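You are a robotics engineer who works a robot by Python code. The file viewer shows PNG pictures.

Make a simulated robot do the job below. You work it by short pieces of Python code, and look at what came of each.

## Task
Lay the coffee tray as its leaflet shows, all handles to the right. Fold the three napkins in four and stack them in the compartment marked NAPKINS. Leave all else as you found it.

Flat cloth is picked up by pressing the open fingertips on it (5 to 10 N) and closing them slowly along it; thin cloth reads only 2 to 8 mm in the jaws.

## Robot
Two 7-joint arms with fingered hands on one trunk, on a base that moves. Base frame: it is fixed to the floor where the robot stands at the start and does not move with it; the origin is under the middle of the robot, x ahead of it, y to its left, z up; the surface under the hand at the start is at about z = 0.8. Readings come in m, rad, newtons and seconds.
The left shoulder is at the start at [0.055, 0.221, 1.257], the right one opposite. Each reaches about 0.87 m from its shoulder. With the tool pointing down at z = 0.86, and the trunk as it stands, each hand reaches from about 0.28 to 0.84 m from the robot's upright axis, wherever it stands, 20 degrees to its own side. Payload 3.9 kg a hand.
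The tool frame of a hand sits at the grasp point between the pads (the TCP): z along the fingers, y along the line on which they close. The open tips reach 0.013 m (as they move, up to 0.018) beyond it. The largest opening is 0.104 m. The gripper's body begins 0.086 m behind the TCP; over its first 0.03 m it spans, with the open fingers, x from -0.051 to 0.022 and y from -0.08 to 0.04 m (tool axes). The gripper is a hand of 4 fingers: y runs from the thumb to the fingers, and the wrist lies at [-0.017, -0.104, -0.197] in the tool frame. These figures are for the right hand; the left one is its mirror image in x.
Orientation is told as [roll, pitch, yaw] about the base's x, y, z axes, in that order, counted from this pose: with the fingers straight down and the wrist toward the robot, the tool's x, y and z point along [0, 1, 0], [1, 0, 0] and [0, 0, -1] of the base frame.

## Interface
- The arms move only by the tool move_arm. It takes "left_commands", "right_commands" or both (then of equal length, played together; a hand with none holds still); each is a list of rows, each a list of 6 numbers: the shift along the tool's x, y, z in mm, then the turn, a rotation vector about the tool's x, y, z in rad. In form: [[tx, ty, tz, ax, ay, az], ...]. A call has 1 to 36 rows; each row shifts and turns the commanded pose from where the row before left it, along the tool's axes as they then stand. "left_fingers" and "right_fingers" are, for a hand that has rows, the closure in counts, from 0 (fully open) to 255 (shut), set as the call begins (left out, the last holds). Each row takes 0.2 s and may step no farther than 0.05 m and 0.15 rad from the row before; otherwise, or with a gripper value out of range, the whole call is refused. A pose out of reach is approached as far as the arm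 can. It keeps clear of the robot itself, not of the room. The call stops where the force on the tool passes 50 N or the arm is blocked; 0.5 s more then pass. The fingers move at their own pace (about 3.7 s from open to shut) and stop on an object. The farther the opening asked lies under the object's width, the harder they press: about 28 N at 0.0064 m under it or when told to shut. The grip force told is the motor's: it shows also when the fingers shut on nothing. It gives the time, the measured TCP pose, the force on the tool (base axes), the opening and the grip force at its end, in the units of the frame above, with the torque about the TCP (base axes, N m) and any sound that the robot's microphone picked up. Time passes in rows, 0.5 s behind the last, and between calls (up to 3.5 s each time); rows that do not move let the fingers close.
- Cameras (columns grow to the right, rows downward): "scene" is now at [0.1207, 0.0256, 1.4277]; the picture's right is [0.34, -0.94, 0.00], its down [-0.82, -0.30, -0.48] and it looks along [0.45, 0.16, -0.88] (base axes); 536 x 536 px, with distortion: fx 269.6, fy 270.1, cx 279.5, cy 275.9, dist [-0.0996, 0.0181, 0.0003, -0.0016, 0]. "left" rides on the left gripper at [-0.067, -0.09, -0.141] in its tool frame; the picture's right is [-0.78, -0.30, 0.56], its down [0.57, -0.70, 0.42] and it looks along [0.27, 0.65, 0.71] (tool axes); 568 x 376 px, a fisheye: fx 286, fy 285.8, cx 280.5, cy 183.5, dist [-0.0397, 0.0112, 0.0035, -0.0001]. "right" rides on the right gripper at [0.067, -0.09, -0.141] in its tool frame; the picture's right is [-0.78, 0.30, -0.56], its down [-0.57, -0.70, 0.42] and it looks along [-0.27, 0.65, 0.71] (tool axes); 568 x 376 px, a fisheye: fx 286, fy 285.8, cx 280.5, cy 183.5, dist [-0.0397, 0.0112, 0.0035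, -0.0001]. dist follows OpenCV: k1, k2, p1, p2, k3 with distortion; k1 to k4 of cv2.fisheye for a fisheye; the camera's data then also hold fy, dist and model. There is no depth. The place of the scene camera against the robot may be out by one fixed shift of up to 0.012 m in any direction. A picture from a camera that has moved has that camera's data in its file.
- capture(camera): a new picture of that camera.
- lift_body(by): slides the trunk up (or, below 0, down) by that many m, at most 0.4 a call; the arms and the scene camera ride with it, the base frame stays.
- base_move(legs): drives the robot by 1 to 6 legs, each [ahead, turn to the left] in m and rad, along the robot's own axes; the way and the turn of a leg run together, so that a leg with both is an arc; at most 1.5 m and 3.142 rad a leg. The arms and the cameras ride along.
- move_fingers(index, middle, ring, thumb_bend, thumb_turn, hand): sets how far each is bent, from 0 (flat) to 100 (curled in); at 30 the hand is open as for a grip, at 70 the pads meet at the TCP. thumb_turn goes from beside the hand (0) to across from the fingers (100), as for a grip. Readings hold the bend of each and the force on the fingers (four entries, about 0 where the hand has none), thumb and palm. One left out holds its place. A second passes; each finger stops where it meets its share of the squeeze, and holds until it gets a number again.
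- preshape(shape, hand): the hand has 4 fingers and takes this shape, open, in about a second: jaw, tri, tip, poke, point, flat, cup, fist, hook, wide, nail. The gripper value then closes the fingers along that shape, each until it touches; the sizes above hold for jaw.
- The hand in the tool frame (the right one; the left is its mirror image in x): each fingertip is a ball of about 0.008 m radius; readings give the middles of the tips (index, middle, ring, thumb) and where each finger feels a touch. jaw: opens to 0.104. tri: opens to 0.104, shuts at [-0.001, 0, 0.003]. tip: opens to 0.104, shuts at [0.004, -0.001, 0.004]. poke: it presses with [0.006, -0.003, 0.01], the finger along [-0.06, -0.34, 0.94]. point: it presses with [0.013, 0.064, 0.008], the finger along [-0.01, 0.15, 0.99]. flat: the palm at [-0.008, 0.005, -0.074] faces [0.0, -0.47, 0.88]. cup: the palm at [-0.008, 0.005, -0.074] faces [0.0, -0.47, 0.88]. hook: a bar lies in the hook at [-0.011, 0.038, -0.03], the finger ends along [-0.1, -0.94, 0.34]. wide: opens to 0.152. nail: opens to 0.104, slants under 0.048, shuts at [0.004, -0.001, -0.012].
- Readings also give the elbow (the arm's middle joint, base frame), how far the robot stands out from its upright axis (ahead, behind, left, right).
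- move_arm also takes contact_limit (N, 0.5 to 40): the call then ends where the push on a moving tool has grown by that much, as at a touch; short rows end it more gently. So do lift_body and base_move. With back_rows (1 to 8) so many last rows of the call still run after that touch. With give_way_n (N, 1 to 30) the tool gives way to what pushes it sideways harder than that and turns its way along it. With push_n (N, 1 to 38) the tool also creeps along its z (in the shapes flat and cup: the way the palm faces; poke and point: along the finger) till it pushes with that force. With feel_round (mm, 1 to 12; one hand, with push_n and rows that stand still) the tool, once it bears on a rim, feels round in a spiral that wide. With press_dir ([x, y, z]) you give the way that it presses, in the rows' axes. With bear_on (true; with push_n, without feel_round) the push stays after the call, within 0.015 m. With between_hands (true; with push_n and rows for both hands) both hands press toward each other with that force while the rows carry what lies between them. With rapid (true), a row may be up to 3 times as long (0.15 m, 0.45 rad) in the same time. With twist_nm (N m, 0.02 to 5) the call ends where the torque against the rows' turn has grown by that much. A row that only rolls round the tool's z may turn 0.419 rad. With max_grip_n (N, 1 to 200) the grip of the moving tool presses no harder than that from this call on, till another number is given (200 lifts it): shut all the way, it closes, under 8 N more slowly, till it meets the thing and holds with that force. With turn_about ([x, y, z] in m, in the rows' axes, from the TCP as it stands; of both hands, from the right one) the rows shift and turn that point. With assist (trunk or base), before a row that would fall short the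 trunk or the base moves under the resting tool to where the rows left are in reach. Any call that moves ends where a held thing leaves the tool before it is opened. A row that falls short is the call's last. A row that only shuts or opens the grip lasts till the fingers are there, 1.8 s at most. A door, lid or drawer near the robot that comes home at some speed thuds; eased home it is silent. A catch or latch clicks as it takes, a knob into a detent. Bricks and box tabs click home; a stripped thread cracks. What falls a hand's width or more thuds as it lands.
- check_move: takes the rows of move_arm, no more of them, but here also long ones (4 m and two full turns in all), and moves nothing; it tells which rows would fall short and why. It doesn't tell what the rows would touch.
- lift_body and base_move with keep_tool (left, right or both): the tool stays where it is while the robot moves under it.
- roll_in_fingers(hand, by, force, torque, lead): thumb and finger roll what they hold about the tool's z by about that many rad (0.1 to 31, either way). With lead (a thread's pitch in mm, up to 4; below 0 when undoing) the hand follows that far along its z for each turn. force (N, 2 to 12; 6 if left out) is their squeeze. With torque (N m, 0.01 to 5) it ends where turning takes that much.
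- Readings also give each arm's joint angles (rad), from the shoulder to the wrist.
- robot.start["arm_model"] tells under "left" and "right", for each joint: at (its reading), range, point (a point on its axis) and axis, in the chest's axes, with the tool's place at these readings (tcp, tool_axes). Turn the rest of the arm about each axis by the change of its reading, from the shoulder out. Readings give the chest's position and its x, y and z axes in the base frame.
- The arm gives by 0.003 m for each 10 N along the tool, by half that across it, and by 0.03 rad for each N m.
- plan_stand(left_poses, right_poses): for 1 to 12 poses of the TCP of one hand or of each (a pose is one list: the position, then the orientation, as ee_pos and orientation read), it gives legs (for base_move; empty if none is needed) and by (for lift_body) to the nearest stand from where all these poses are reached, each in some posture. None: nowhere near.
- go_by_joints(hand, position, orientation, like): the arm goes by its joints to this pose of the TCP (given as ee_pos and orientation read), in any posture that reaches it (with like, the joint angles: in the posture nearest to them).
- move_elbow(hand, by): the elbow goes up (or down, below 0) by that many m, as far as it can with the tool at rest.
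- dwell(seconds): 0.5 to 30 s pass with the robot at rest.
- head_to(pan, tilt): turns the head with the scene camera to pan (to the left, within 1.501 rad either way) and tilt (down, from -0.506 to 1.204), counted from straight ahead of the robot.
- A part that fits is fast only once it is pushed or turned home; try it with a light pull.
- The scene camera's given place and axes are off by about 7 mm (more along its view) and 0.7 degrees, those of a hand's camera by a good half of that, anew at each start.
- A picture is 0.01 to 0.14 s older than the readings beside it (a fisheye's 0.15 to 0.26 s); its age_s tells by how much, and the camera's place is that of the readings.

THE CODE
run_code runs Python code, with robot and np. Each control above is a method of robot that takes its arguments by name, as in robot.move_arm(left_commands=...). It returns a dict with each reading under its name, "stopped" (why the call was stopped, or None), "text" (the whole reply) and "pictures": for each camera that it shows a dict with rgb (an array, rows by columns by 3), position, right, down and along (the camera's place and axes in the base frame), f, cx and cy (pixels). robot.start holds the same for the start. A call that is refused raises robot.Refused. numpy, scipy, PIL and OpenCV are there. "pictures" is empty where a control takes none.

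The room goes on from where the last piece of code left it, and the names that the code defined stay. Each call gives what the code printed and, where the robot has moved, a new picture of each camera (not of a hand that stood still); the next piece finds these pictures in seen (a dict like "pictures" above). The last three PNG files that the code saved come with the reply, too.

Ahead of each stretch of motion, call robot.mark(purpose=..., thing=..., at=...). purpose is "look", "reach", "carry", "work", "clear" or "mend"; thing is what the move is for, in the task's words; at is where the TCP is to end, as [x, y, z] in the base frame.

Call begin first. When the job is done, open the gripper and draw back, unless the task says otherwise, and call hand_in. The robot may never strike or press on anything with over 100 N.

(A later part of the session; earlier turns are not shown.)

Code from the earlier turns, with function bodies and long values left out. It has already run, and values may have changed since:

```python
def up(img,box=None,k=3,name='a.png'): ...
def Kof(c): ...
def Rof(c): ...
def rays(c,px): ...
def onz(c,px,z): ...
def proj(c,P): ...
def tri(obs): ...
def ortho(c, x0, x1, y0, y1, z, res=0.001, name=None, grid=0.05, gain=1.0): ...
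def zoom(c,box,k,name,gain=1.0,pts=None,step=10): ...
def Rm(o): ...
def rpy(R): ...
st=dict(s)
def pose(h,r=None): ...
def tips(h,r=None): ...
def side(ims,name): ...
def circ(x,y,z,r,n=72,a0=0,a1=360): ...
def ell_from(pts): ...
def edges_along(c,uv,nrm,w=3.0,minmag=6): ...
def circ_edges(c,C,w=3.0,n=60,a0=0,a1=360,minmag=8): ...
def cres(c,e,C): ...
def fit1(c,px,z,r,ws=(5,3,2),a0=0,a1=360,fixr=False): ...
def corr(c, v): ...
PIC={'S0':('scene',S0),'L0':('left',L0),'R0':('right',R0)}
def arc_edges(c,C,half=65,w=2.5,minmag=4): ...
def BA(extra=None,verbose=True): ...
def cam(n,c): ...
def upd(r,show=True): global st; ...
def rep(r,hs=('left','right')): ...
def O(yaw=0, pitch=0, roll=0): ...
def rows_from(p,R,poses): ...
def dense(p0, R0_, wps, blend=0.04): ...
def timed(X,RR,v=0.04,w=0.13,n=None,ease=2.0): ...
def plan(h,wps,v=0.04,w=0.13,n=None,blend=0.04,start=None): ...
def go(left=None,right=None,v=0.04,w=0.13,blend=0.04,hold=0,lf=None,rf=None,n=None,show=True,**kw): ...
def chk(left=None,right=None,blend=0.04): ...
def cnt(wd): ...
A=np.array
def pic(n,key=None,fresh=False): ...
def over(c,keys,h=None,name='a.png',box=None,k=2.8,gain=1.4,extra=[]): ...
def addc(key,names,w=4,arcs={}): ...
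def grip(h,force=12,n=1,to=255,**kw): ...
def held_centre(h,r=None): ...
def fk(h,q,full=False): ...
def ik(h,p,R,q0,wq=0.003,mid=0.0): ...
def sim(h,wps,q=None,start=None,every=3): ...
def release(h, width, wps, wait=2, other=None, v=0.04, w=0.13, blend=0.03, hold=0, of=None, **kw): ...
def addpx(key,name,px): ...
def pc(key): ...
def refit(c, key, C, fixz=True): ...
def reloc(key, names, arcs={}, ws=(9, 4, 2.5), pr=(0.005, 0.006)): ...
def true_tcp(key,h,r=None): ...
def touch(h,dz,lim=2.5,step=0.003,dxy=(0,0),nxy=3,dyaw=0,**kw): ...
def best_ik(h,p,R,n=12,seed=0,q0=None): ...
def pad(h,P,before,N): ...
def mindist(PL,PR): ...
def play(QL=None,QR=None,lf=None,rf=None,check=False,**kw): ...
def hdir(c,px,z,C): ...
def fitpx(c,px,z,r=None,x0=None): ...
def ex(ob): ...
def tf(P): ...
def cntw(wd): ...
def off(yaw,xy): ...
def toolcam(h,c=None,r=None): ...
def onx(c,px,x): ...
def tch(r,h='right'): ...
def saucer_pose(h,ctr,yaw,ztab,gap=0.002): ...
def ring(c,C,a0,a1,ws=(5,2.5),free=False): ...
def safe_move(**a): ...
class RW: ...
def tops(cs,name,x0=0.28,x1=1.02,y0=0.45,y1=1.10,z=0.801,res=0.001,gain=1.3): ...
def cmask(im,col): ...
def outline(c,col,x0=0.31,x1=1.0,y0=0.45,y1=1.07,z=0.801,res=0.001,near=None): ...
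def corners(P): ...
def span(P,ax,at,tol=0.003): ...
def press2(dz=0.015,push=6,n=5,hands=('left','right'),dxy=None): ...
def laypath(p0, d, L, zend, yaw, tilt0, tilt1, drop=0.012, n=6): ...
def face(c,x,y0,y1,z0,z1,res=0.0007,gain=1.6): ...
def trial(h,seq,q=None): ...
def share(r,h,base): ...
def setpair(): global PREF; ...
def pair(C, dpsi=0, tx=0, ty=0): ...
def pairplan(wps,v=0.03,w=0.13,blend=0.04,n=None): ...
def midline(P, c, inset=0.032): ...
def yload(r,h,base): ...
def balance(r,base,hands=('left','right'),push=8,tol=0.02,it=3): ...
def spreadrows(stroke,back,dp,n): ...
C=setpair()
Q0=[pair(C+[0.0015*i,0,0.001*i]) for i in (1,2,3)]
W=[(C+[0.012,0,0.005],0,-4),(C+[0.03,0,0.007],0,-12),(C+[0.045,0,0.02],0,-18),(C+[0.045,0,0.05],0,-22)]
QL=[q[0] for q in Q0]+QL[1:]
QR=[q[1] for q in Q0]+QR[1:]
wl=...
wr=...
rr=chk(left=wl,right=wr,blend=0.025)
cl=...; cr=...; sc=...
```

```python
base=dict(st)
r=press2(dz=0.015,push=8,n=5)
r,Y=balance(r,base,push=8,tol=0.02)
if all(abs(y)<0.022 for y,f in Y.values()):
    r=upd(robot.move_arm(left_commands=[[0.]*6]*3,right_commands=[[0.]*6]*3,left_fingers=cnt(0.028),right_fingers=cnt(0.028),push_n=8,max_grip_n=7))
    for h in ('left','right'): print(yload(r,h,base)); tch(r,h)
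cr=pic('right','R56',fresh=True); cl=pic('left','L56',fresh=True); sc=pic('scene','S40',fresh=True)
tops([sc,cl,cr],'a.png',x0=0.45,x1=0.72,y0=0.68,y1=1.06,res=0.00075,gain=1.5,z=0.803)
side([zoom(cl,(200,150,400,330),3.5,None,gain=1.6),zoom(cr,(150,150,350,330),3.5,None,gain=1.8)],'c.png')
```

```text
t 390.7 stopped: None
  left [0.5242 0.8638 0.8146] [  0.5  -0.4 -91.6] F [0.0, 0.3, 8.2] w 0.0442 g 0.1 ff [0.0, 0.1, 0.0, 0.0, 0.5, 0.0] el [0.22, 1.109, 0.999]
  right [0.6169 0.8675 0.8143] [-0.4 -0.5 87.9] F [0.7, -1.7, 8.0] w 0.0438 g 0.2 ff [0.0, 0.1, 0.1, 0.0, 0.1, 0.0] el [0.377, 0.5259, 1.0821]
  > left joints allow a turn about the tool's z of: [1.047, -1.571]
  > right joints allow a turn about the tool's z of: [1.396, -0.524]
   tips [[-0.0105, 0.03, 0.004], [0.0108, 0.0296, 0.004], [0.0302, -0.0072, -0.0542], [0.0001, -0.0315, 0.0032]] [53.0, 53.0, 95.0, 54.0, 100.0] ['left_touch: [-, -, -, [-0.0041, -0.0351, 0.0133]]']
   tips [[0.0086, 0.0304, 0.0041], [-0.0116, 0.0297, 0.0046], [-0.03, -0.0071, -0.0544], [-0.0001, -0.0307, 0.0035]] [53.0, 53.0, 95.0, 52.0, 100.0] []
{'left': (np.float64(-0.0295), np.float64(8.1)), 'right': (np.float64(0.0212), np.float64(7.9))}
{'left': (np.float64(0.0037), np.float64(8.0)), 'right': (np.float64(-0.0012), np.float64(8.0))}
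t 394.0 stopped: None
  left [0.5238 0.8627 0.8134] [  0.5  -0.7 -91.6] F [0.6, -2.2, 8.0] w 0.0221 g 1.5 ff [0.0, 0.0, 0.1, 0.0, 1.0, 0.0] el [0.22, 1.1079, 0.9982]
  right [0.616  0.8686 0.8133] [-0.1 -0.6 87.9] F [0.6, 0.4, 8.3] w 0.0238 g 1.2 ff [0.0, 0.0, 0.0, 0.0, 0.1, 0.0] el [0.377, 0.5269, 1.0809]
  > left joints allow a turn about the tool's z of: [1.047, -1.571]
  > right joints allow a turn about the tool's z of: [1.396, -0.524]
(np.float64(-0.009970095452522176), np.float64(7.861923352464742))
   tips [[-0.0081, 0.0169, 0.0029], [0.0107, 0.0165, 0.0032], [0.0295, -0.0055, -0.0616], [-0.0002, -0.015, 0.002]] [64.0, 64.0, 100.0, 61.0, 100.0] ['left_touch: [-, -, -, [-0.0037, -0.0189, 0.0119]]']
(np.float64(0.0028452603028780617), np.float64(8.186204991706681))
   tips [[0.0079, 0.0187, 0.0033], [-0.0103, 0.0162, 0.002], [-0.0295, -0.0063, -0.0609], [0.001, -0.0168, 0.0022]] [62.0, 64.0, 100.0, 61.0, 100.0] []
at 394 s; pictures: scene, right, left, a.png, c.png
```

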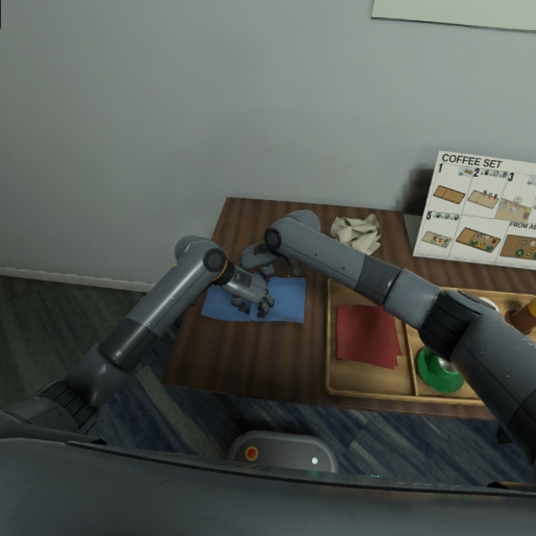

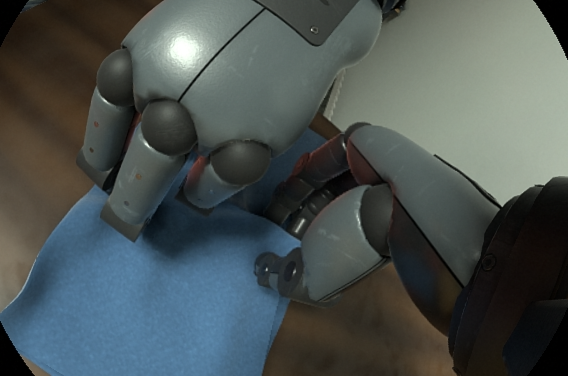

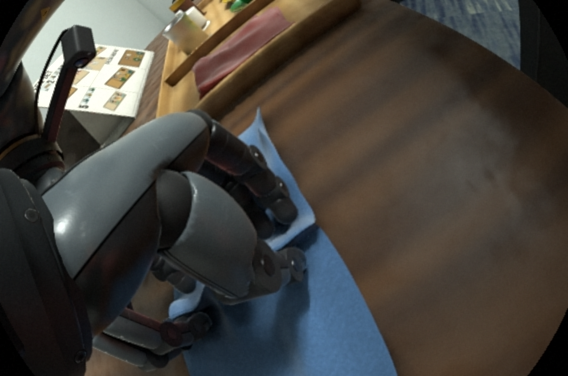

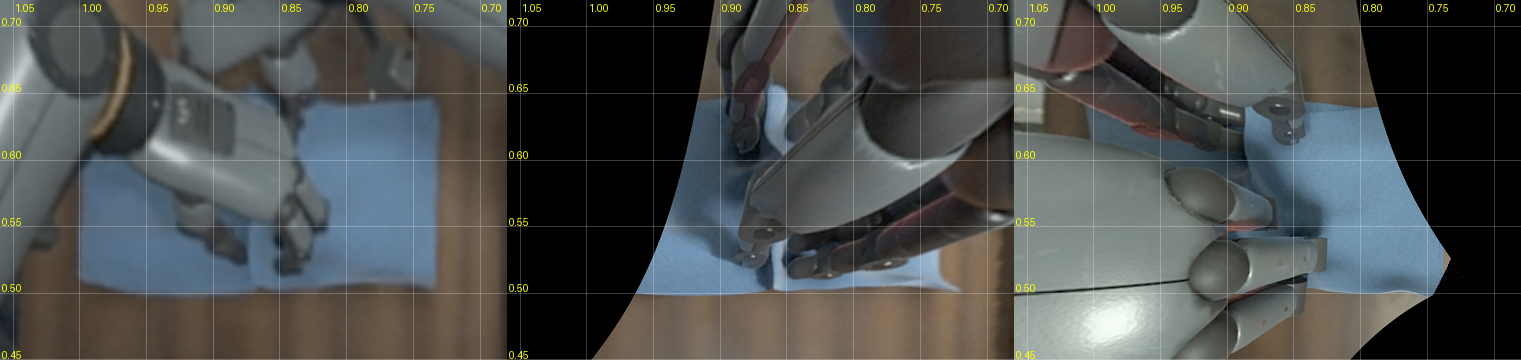

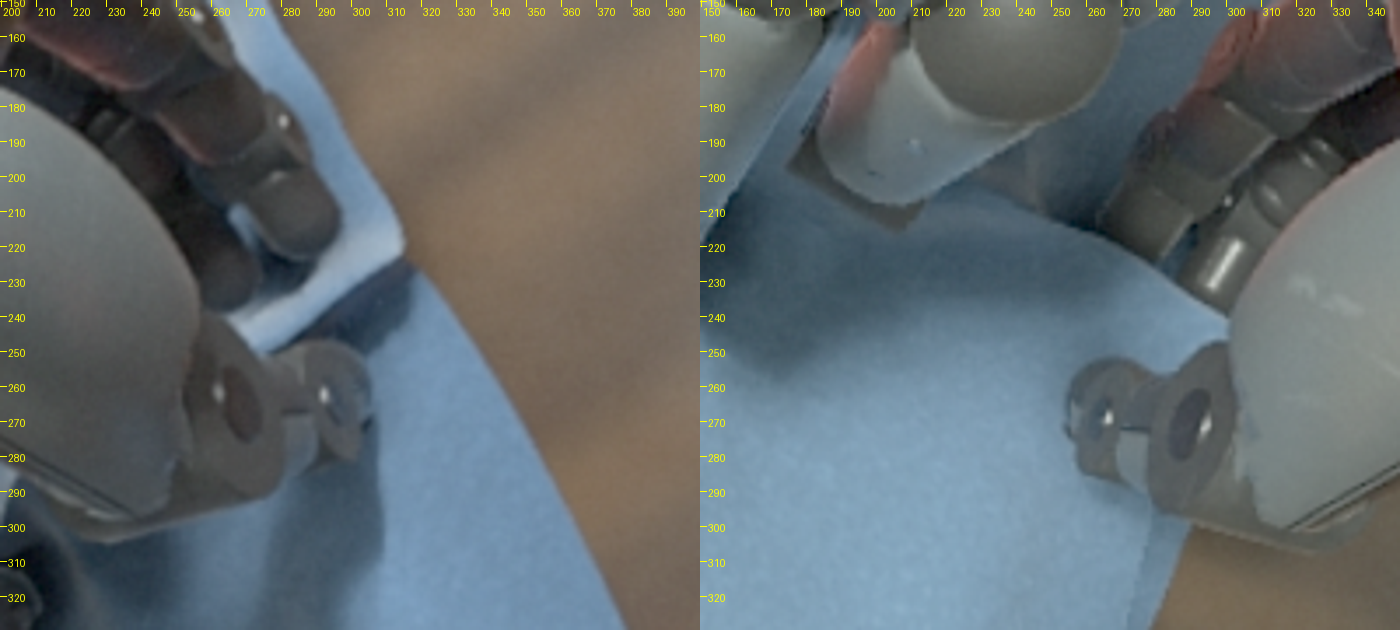

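```python
r=upd(robot.move_arm(left_commands=[[0.]*6]*4,right_commands=[[0.]*6]*4,left_fingers=255,right_fingers=255,push_n=7,max_grip_n=15))
for h in ('left','right'): tch(r,h)
cr=pic('right','R57',fresh=True); cl=pic('left','L57',fresh=True); sc=pic('scene','S41',fresh=True)
tops([sc,cl,cr],'a.png',x0=0.45,x1=0.72,y0=0.68,y1=1.06,res=0.00075,gain=1.5,z=0.803)
side([zoom(cl,(160,150,360,360),3.2,None,gain=1.6),zoom(cr,(150,150,350,360),3.2,None,gain=1.8)],'c.png')
```

```text
t 395.5 stopped: None
  left [0.5237 0.8627 0.8135] [  0.5  -0.7 -91.7] F [-1.3, -0.3, 8.0] w 0.0092 g 15.0 ff [0.0, 0.0, 0.0, 0.1, 0.1, 0.1] el [0.22, 1.1079, 0.9982]
  right [0.6161 0.8689 0.8125] [ 0.  -0.6 87.9] F [-0.3, 0.3, 8.9] w 0.0109 g 14.4 ff [0.0, 0.0, 0.0, 0.0, 0.1, 0.1] el [0.3768, 0.529, 1.081]
  > left joints allow a turn about the tool's z of: [1.047, -1.571]
  > right joints allow a turn about the tool's z of: [1.396, -0.524]
   tips [[-0.0076, 0.0089, 0.0026], [0.0111, 0.0086, 0.0023], [0.0292, -0.0046, -0.0647], [-0.0012, -0.0075, 0.0014]] [70.0, 70.0, 100.0, 66.0, 100.0] []
   tips [[0.0085, 0.011, 0.0034], [-0.0108, 0.0086, 0.0022], [-0.0301, -0.0042, -0.0629], [0.001, -0.0074, 0.0001]] [70.0, 70.0, 100.0, 67.0, 100.0] []
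at 396 s; pictures: scene, right, left, a.png, c.png
```

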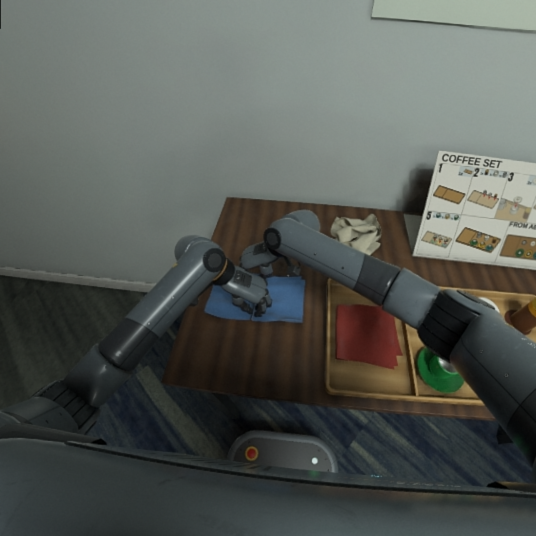

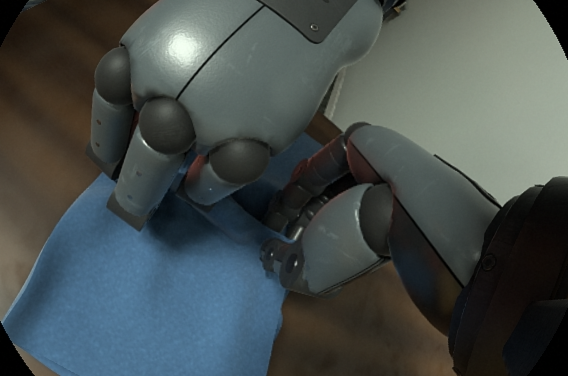

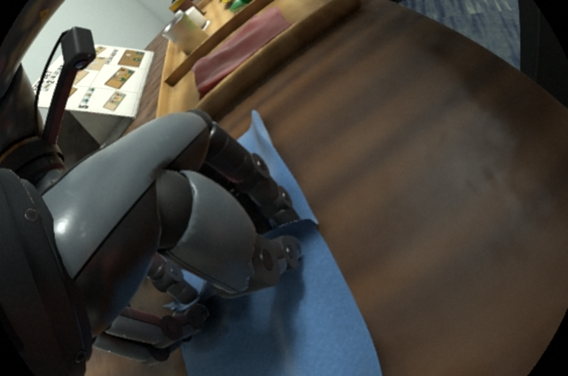

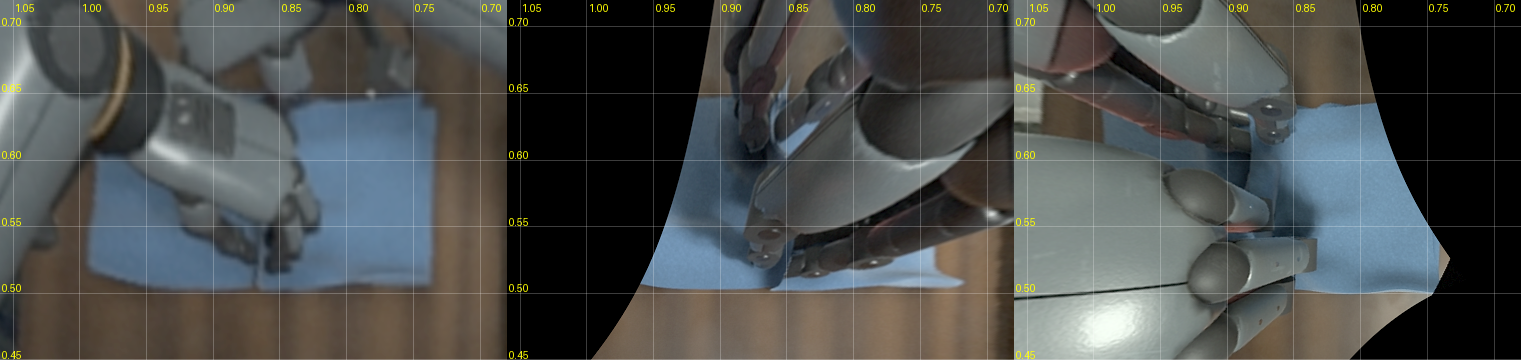

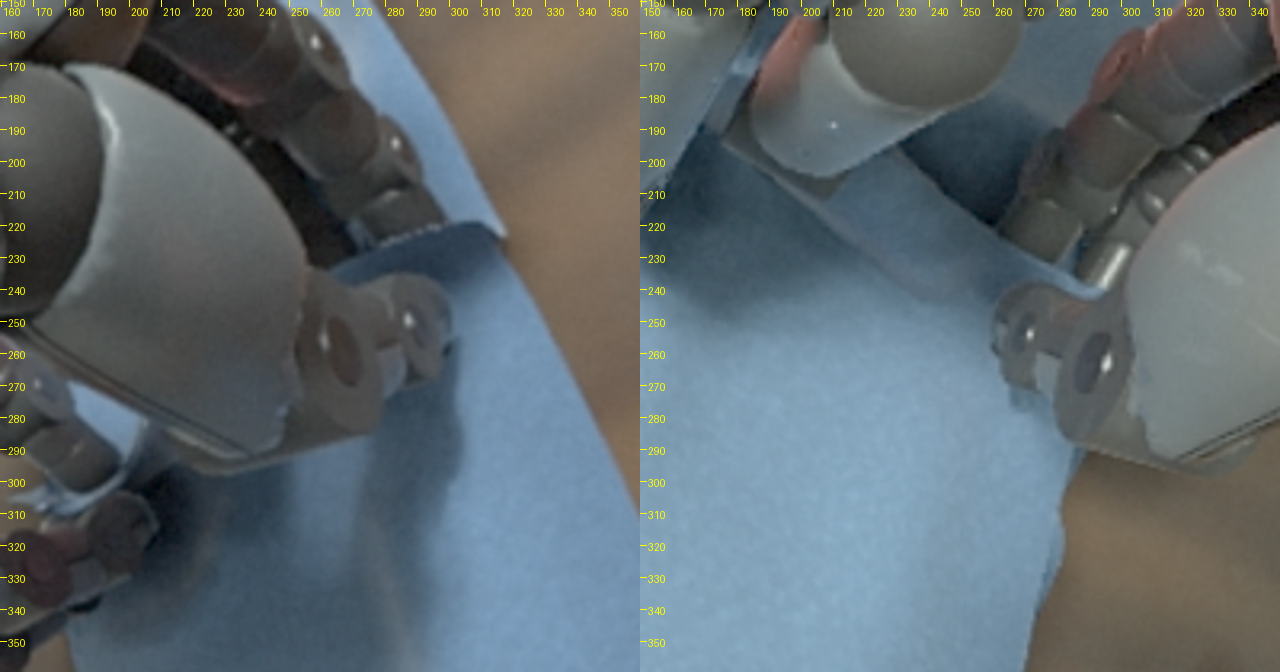

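```python
robot.mark(purpose='carry',thing='blue napkin',at=[0.484,0.63,0.848])
C0=setpair()
QL,QR=pairplan([(C0+[0,0,0.12],0),(C0+[-0.01,-0.05,0.19],0),(A([0.492,0.58,1.0]),0),(A([0.483,0.515,0.988]),0,-6)],v=0.028,blend=0.05)
r=play(QL,QR)
for h in ('left','right'): tch(r,h)
cr=pic('right','R58',fresh=True); cl=pic('left','L58',fresh=True); sc=pic('scene','S42',fresh=True)
zoom(sc,(300,240,480,420),4,'a.png',gain=1.4)
side([zoom(cr,(60,130,310,340),3,None,gain=1.6,step=20),zoom(cl,(170,160,420,370),3,None,gain=1.6,step=20)],'c.png')
```

```text
t 400.3 stopped: None
  left [0.438  0.5125 0.9834] [  0.7  -6.4 -91.9] F [-0.1, 0.1, -0.2] w 0.0036 g 15.2 ff [0.1, 0.1, 0.1, 0.0, 0.1, 0.1] el [0.389, 0.9721, 1.0829]
  right [0.5303 0.5175 0.9846] [-0.4  5.9 87.9] F [0.3, -0.7, 0.1] w 0.0037 g 15.4 ff [0.1, 0.0, 0.0, 0.1, 0.0, 0.0] el [0.2271, 0.2761, 1.1758]
  > left joints allow a turn about the tool's z of: [1.222, -1.396]
  > right joints allow a turn about the tool's z of: [1.396, -2.269]
   tips [[-0.007, 0.008, 0.0033], [0.0106, 0.0057, 0.0027], [0.0292, -0.0046, -0.0647], [-0.0006, -0.0081, 0.0021]] [70.0, 71.0, 100.0, 68.0, 100.0] []
   tips [[0.0076, 0.0096, 0.0027], [-0.0108, 0.0069, 0.0045], [-0.0301, -0.0042, -0.0629], [0.0012, -0.007, 0.0014]] [70.0, 70.0, 100.0, 68.0, 100.0] []
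at 401 s; pictures: scene, right, left, a.png, c.png
```

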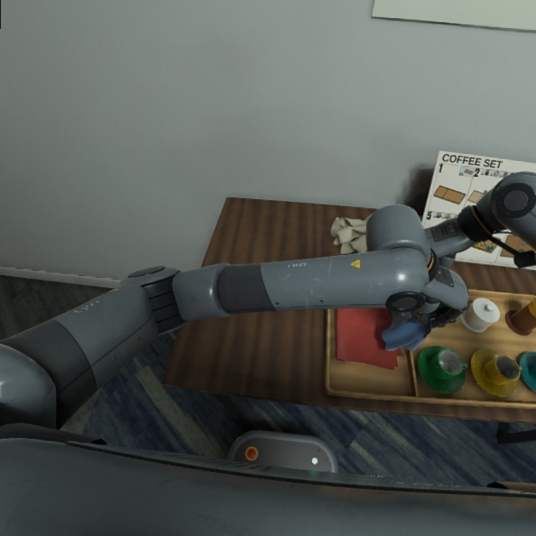

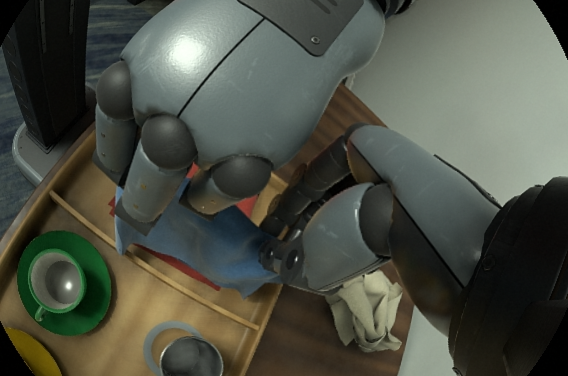

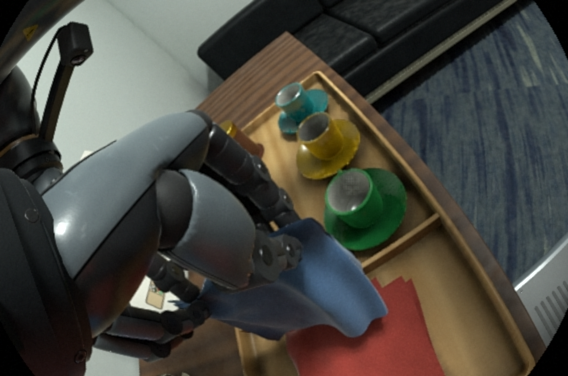

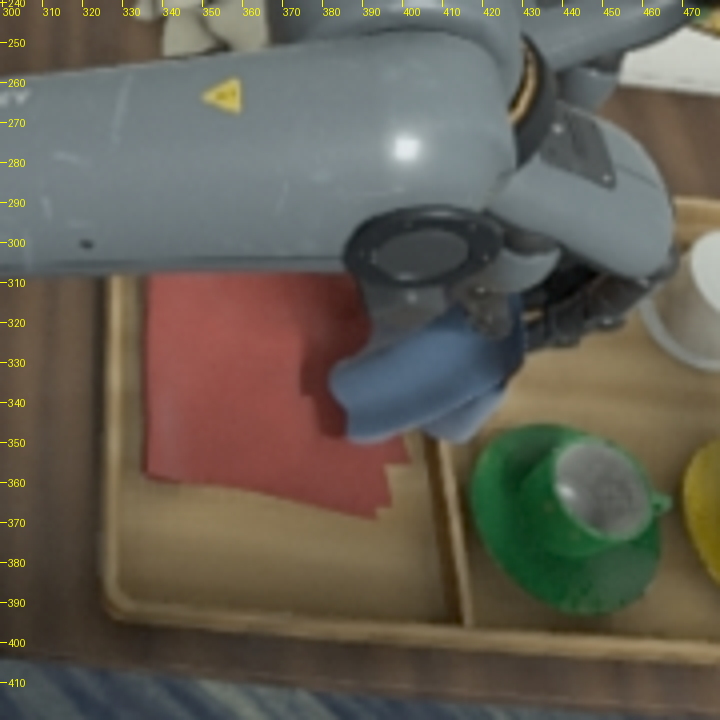

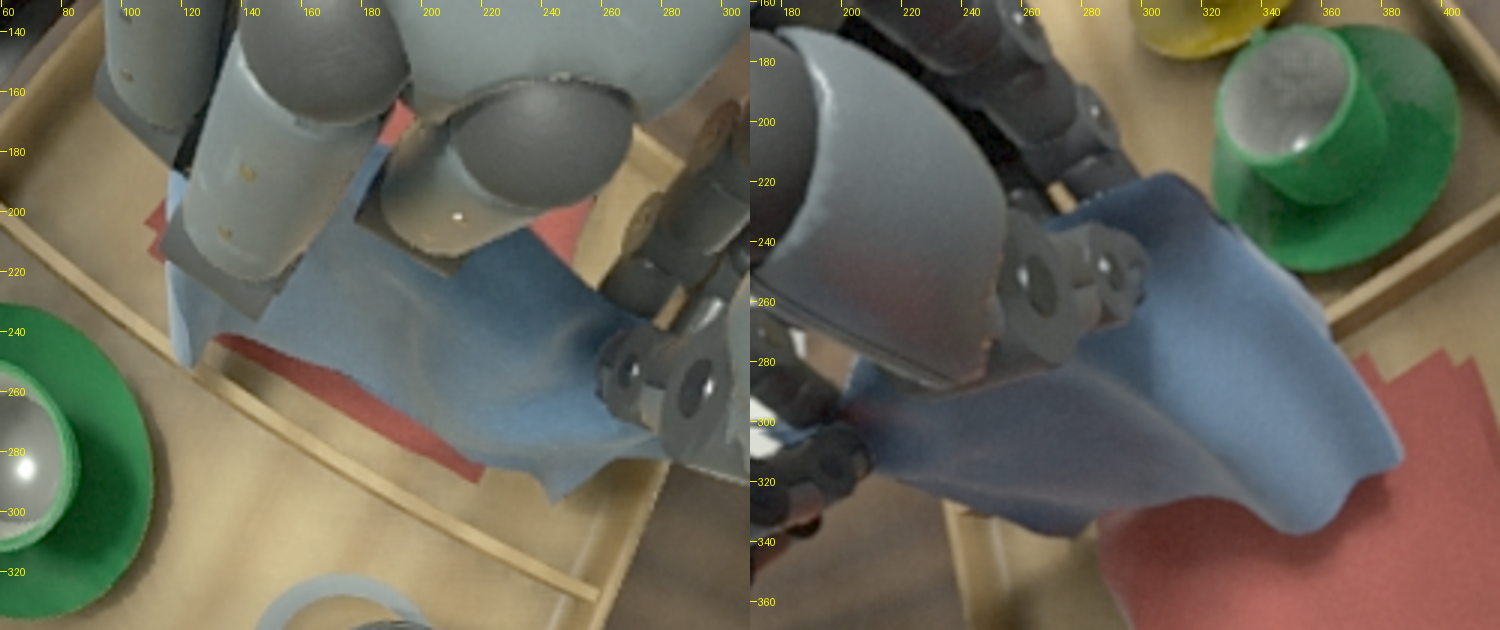

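```python
print('lead near',tri([(cl,(387,313)),(sc,(387,349))]))
print('lead belly',tri([(cl,(353,337)),(sc,(382,336))]))
print('trail near',tri([(cr,(122,252)),(sc,(414,350))]))
for px in((278,338),(320,325)): print(px,[onz(cl,px,z).round(3) for z in (0.83,0.85)])
for px in((243,297),(260,283)): print(px,[onz(cr,px,z).round(3) for z in (0.83,0.85)])
print('red corners',tri([(cl,(411,279)),(sc,(393,369))]),tri([(cl,(375,278)),(sc,(402,355))]))
```

```text
lead near (array([0.4239, 0.5563, 0.8726]), [0.5293864762552204, 0.2243367967017378])
lead belly (array([0.4683, 0.5529, 0.8424]), [2.1401739123907126, 0.9396598906431946])
trail near (array([0.4424, 0.48  , 0.8352]), [3.899918510458683, 1.9743505093719464])
(278, 338) [array([0.56 , 0.513, 0.83 ]), array([0.547, 0.52 , 0.85 ])]
(320, 325) [array([0.504, 0.521, 0.83 ]), array([0.495, 0.528, 0.85 ])]
(243, 297) [array([0.588, 0.507, 0.83 ]), array([0.58 , 0.503, 0.85 ])]
(260, 283) [array([0.602, 0.532, 0.83 ]), array([0.593, 0.527, 0.85 ])]
red corners (array([0.3966, 0.5272, 0.8208]), [1.071601249822092, 0.5308968259866476]) (array([0.4271, 0.5063, 0.831 ]), [0.1899218000161955, 0.09412690687267758])
at 401 s; pictures: none, as the robot has not moved
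```

```python
QL,QR=pairplan([(A([0.483,0.508,0.976]),0,-30)],v=0.015,w=0.1)
rr=play(QL,QR,check=True)
r=play(QL,QR)
cr=pic('right','R59',fresh=True); cl=pic('left','L59',fresh=True); sc=pic('scene','S43',fresh=True)
zoom(sc,(300,240,480,420),4,'a.png',gain=1.4)
side([zoom(cr,(60,130,310,376),3,None,gain=1.6,step=20),zoom(cl,(170,130,420,376),3,None,gain=1.6,step=20)],'c.png')
```

```text
every row is in reach
left fingertips at the last pose, as now bent (base frame): [[0.43, 0.496, 0.977], [0.448, 0.499, 0.978], [0.464, 0.542, 1.031], [0.436, 0.511, 0.971]]
right fingertips at the last pose, as now bent (base frame): [[0.522, 0.517, 0.968], [0.541, 0.515, 0.969], [0.557, 0.538, 1.035], [0.528, 0.504, 0.978]]
t 403.3 stopped: None
  left [0.4366 0.5052 0.9762] [  4.  -30.5 -92.1] F [-0.2, 0.3, -0.3] w 0.0036 g 14.8 ff [0.0, 0.0, 0.1, 0.1, 0.1, 0.1] el [0.335, 1.023, 1.031]
  right [0.5291 0.511  0.9755] [-3.4 29.2 87.3] F [1.4, -0.9, 0.0] w 0.0037 g 14.9 ff [0.0, 0.0, 0.0, 0.0, 0.0, 0.0] el [0.2641, 0.289, 1.179]
  > left joints allow a turn about the tool's z of: [1.222, -0.873]
  > right joints allow a turn about the tool's z of: [1.396, -2.269]
at 404 s; pictures: scene, right, left, a.png, c.png
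```

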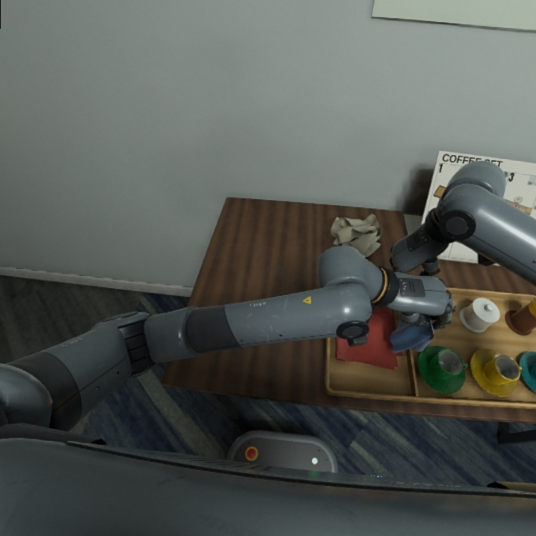

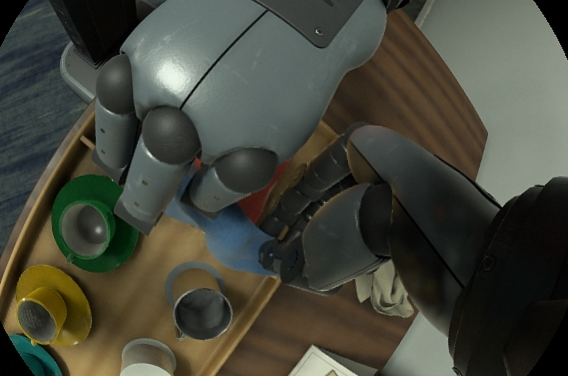

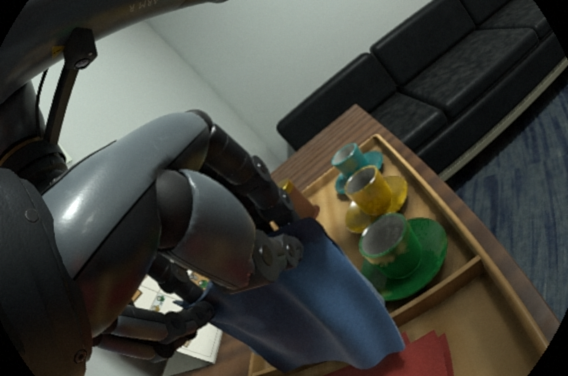

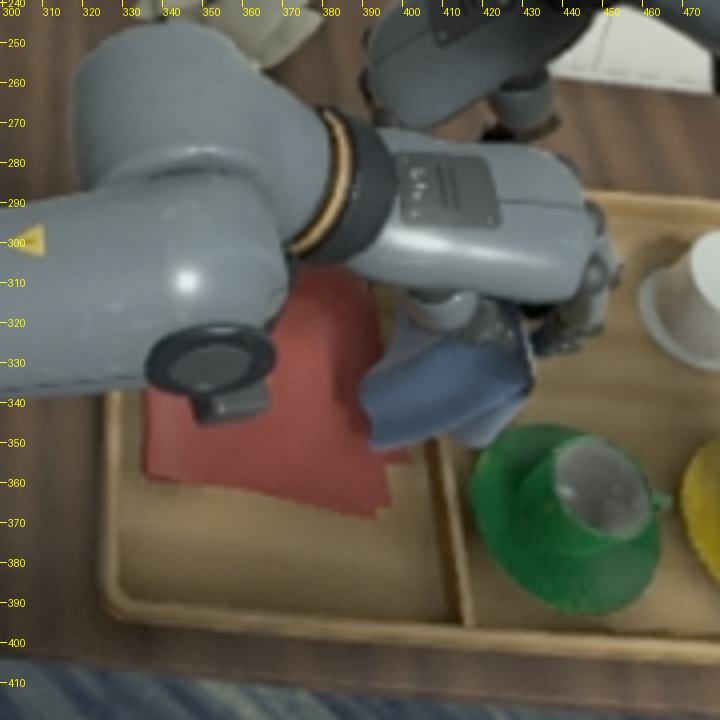

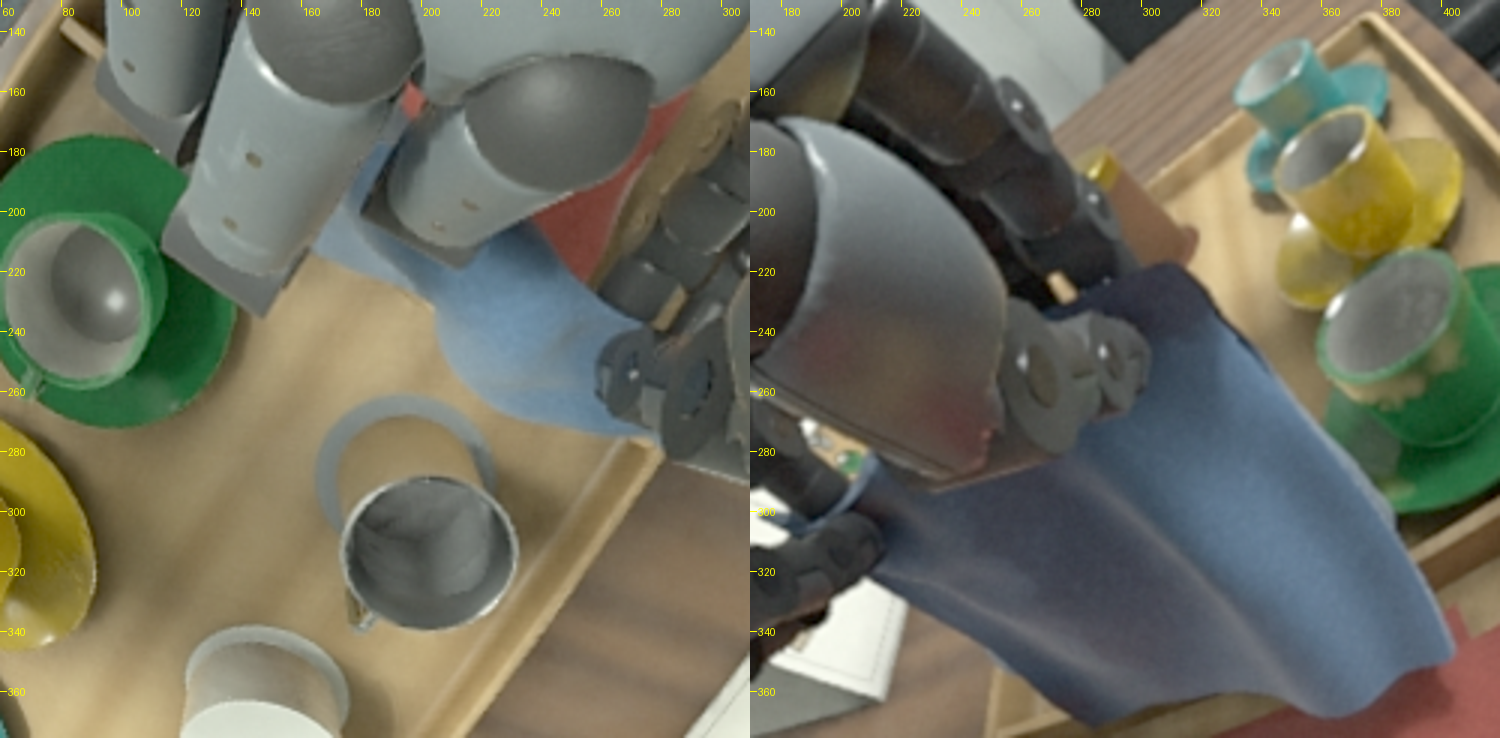

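```python
print('lead near',tri([(cl,(404,348)),(sc,(392.5,351))]))
print('lead belly',tri([(cl,(365,369)),(sc,(389,338))]))
print('trail near',tri([(cr,(164,213)),(sc,(418,351))]),tri([(cl,(385,304)),(sc,(418,351))]))
for px in((285,371),(332,360)): print(px,[onz(cl,px,z).round(3) for z in (0.83,0.85)])
```

```text
lead near (array([0.4242, 0.5391, 0.8568]), [2.122997794528949, 0.7522450755405437])
lead belly (array([0.4564, 0.5418, 0.8573]), [0.6422588760526001, 0.22045359857505997])
trail near (array([0.4576, 0.4646, 0.8094]), [11.908168747954488, 6.334163826500808]) (array([0.4356, 0.4681, 0.8323]), [2.4083998274471288, 1.0369040949736346])
(285, 371) [array([0.563, 0.49 , 0.83 ]), array([0.545, 0.504, 0.85 ])]
(332, 360) [array([0.502, 0.5  , 0.83 ]), array([0.49 , 0.514, 0.85 ])]
at 404 s; pictures: none, as the robot has not moved
```

```python
W=[(A([0.483,0.498,0.962]),9,-30),(A([0.483,0.497,0.946]),12,-30),(A([0.483,0.526,0.929]),9,-30),(A([0.483,0.578,0.893]),3,-28),(A([0.484,0.633,0.850]),0,-25)]
QL,QR=pairplan(W,v=0.014,w=0.09,blend=0.012)
rr=play(QL,QR,check=True); print(len(QL))
r=play(QL,QR)
cr=pic('right','R60',fresh=True); cl=pic('left','L60',fresh=True); sc=pic('scene','S44',fresh=True)
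tops([sc,cl,cr],'a.png',x0=0.32,x1=0.66,y0=0.44,y1=0.72,res=0.0006,gain=1.5,z=0.822)
```

```text
every row is in reach
left fingertips at the last pose, as now bent (base frame): [[0.431, 0.621, 0.85], [0.449, 0.623, 0.851], [0.466, 0.662, 0.908], [0.437, 0.637, 0.846]]
right fingertips at the last pose, as now bent (base frame): [[0.524, 0.642, 0.843], [0.542, 0.641, 0.843], [0.558, 0.658, 0.911], [0.529, 0.629, 0.851]]
17
t 407.3 stopped: None
  left [0.4381 0.6297 0.8506] [  2.7 -25.7 -92. ] F [-0.2, -0.2, -0.3] w 0.0036 g 15.1 ff [0.1, 0.0, 0.1, 0.1, 0.1, 0.1] el [0.326, 1.127, 1.0689]
  right [0.53   0.6361 0.8488] [-2.9 24.1 87.7] F [0.8, -0.7, -0.2] w 0.0037 g 15.1 ff [0.0, 0.1, 0.0, 0.1, 0.1, 0.0] el [0.2991, 0.361, 1.0901]
  > left joints allow a turn about the tool's z of: [1.047, -1.222]
  > right joints allow a turn about the tool's z of: [1.396, -2.269]
at 407 s; pictures: scene, right, left, a.png
```

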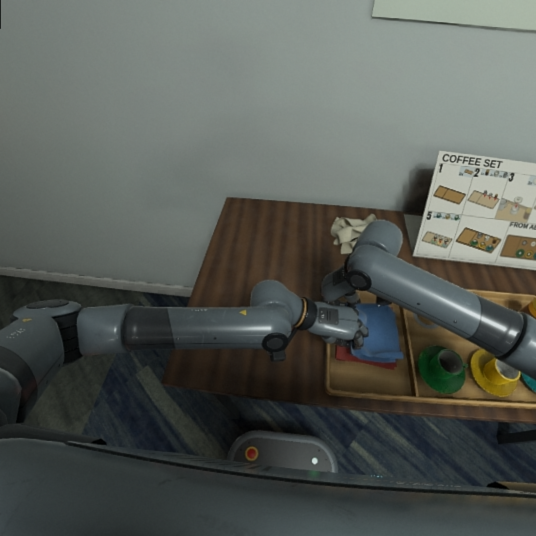

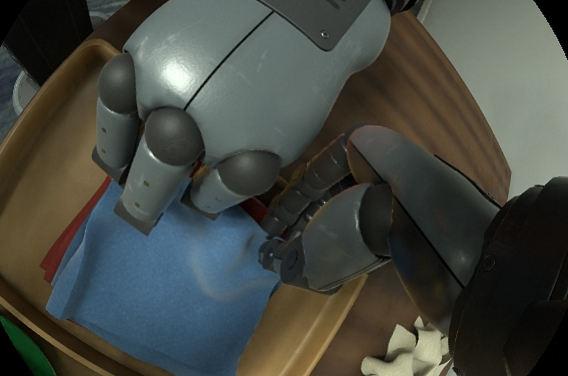

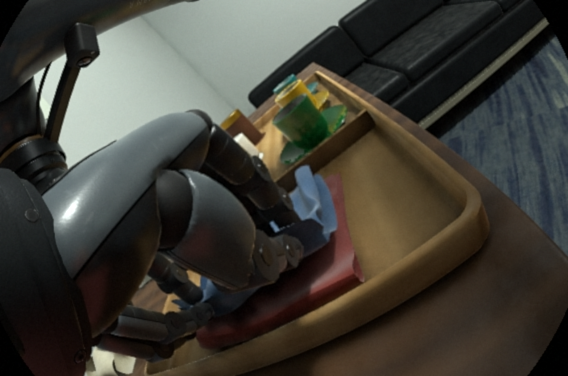

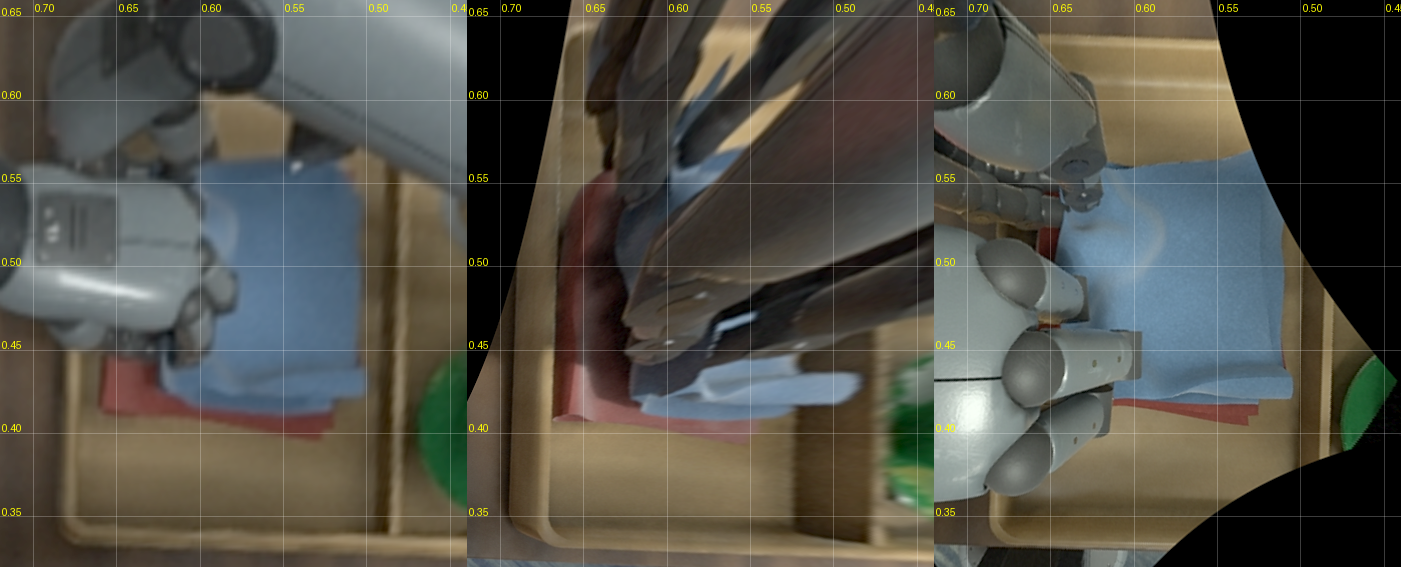

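```python
robot.mark(purpose='clear',thing='blue napkin',at=[0.485,0.71,0.92])
C=setpair()
Q0=[pair(C+[0,0.001*i,0.001*i]) for i in (1,2,3,4)]
W=[(C+[0,0.009,0.008],0,0),(C+[0,0.026,0.013],0,2),(C+[0,0.047,0.035],0,6),(C+[0,0.08,0.07],0,14)]
QL,QR=pairplan(W,v=0.016,blend=0.012)
QL=[q[0] for q in Q0]+QL[1:]; QR=[q[1] for q in Q0]+QR[1:]
r=play(QL,QR,lf=cnt(0.036),rf=cnt(0.036))
cr=pic('right','R61',fresh=True); cl=pic('left','L61',fresh=True); sc=pic('scene','S45',fresh=True)
tops([sc,cl,cr],'a.png',x0=0.32,x1=0.66,y0=0.44,y1=0.72,res=0.0006,gain=1.5,z=0.825)
zoom(cl,(220,110,420,300),4,'c.png',gain=1.5)
```

```text
t 410.1 stopped: None
  left [0.4381 0.7105 0.9206] [  1.4 -11.6 -91.7] F [-0.2, -0.1, -0.1] w 0.0349 g 0.0 ff [0.1, 0.0, 0.0, 0.0, 0.1, 0.0] el [0.333, 1.1799, 1.1341]
  right [0.5301 0.7167 0.9198] [-1.4 10.3 87.8] F [0.4, -0.6, 0.0] w 0.0334 g 0.1 ff [0.1, 0.1, 0.0, 0.0, 0.1, 0.0] el [0.3151, 0.3799, 1.0872]
  > left joints allow a turn about the tool's z of: [1.222, -2.269]
  > right joints allow a turn about the tool's z of: [1.396, -2.269]
at 410 s; pictures: scene, right, left, a.png, c.png
```

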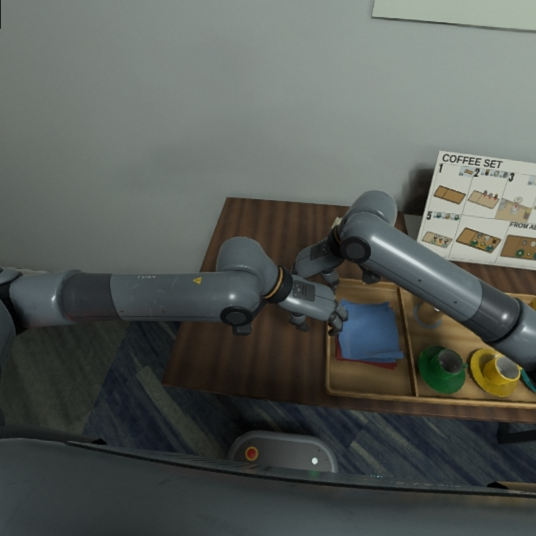

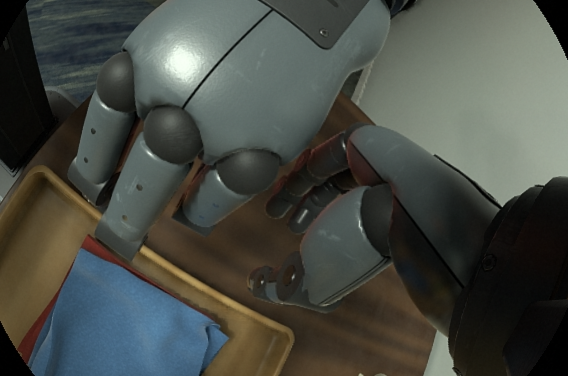

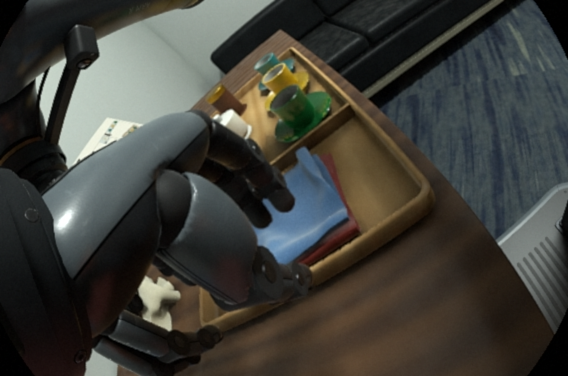

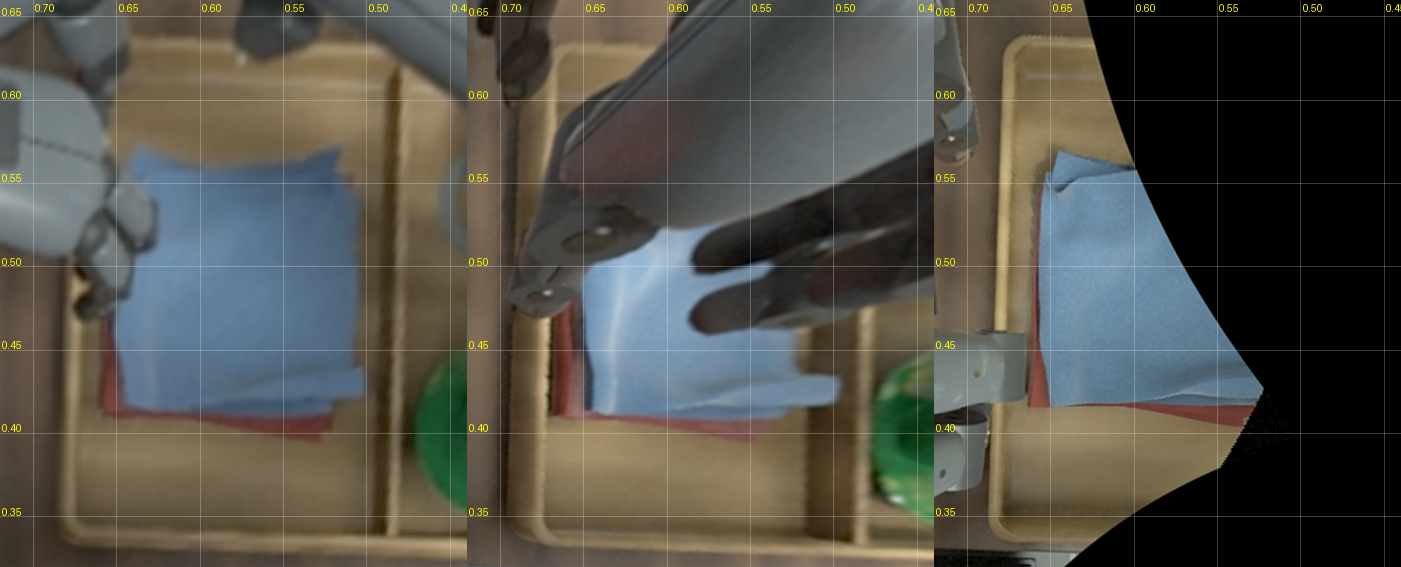

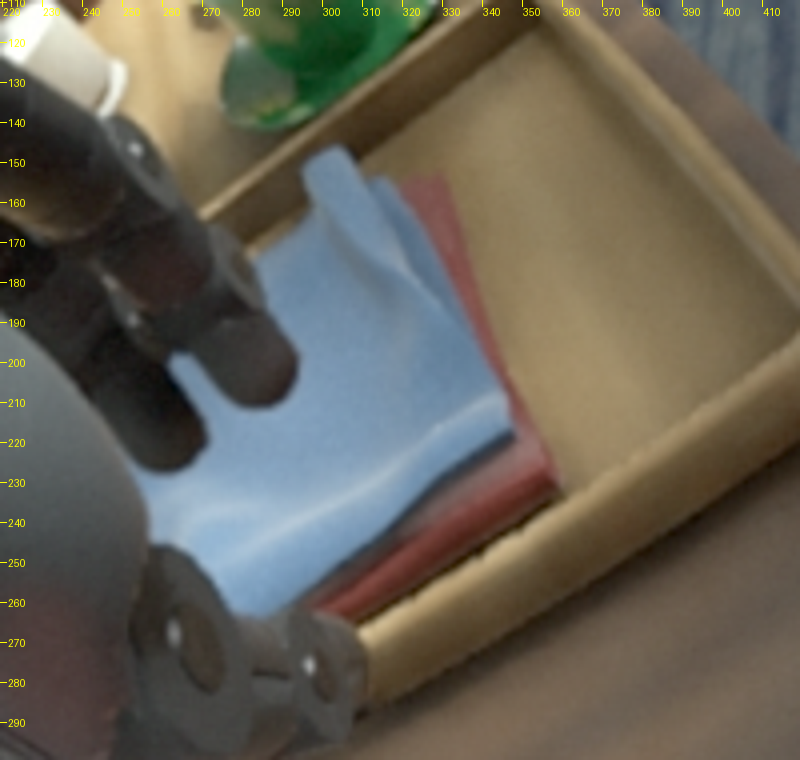

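```python
cen=A([0.82,0.57,0.815]); cand=[]
for k,(n,c0) in PIC.items():
    try: c=pc(k)
    except Exception as e: continue
    uv=proj(c,cen[None])[0]; H,Wd=c['rgb'].shape[:2]; dvec=cen-A(c['position']); dist=np.linalg.norm(dvec)
    if 40<uv[0]<Wd-40 and 30<uv[1]<H-30 and dvec@A(c['along'])>0:
        u,v=int(uv[0]),int(uv[1]); w=int(286*0.07/dist); patch=c['rgb'][max(0,v-w):v+w,max(0,u-w):u+w].reshape(-1,3).astype(float)
        fr=((patch.mean(1)>110)&(np.abs(patch[:,0]-patch[:,1])<14)&(patch[:,1]-patch[:,2]>6)).mean()
        cand.append((k,round(dist,2),uv.round(0),round(fr,2),A(c['position']).round(2)))
for x in cand:
    if x[3]>0.25 and x[1]<0.7: print(x)
```

```text
('L0', np.float64(0.66), array([177., 119.]), np.float64(0.32), array([0.26, 0.32, 1.06]))
('L1', np.float64(0.56), array([246., 119.]), np.float64(0.51), array([0.35, 0.61, 1.12]))
('L5', np.float64(0.53), array([110., 330.]), np.float64(0.26), array([0.44, 0.28, 1.03]))
('R11', np.float64(0.64), array([386.,  83.]), np.float64(0.55), array([0.29, 0.27, 0.98]))
('L10', np.float64(0.64), array([148., 123.]), np.float64(0.45), array([0.33, 0.21, 1.  ]))
('R14', np.float64(0.55), array([248.,  93.]), np.float64(0.65), array([0.4 , 0.46, 1.15]))
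('R15', np.float64(0.55), array([248.,  93.]), np.float64(0.63), array([0.4 , 0.46, 1.15]))
('R16', np.float64(0.52), array([405., 135.]), np.float64(0.43), array([0.4 , 0.82, 0.98]))
('R17', np.float64(0.51), array([415., 129.]), np.float64(0.54), array([0.4 , 0.82, 0.96]))
('R18', np.float64(0.51), array([415., 127.]), np.float64(0.54), array([0.4 , 0.82, 0.96]))
('R19', np.float64(0.52), array([402., 136.]), np.float64(0.43), array([0.4 , 0.83, 0.99]))
('R20', np.float64(0.52), array([402., 136.]), np.float64(0.45), array([0.4 , 0.83, 0.99]))
('R23', np.float64(0.38), array([470., 160.]), np.float64(0.35), array([0.6 , 0.82, 0.99]))
('R24', np.float64(0.45), array([427., 152.]), np.float64(0.38), array([0.49, 0.83, 0.98]))
('R25', np.float64(0.43), array([435., 152.]), np.float64(0.36), array([0.5 , 0.83, 0.97]))
('R35', np.float64(0.48), array([370., 323.]), np.float64(0.42), array([0.47, 0.44, 1.12]))
('R38', np.float64(0.31), array([405., 296.]), np.float64(0.26), array([0.72, 0.82, 0.98]))
('R41', np.float64(0.32), array([394., 298.]), np.float64(0.31), array([0.72, 0.82, 0.99]))
('L51', np.float64(0.62), array([470.,  40.]), np.float64(0.5), array([0.42, 0.92, 1.14]))
('R53', np.float64(0.37), array([479., 154.]), np.float64(0.42), array([0.6 , 0.81, 0.99]))
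('R58', np.float64(0.5), array([370., 313.]), np.float64(0.4), array([0.46, 0.45, 1.14]))
at 410 s; pictures: none, as the robot has not moved
```

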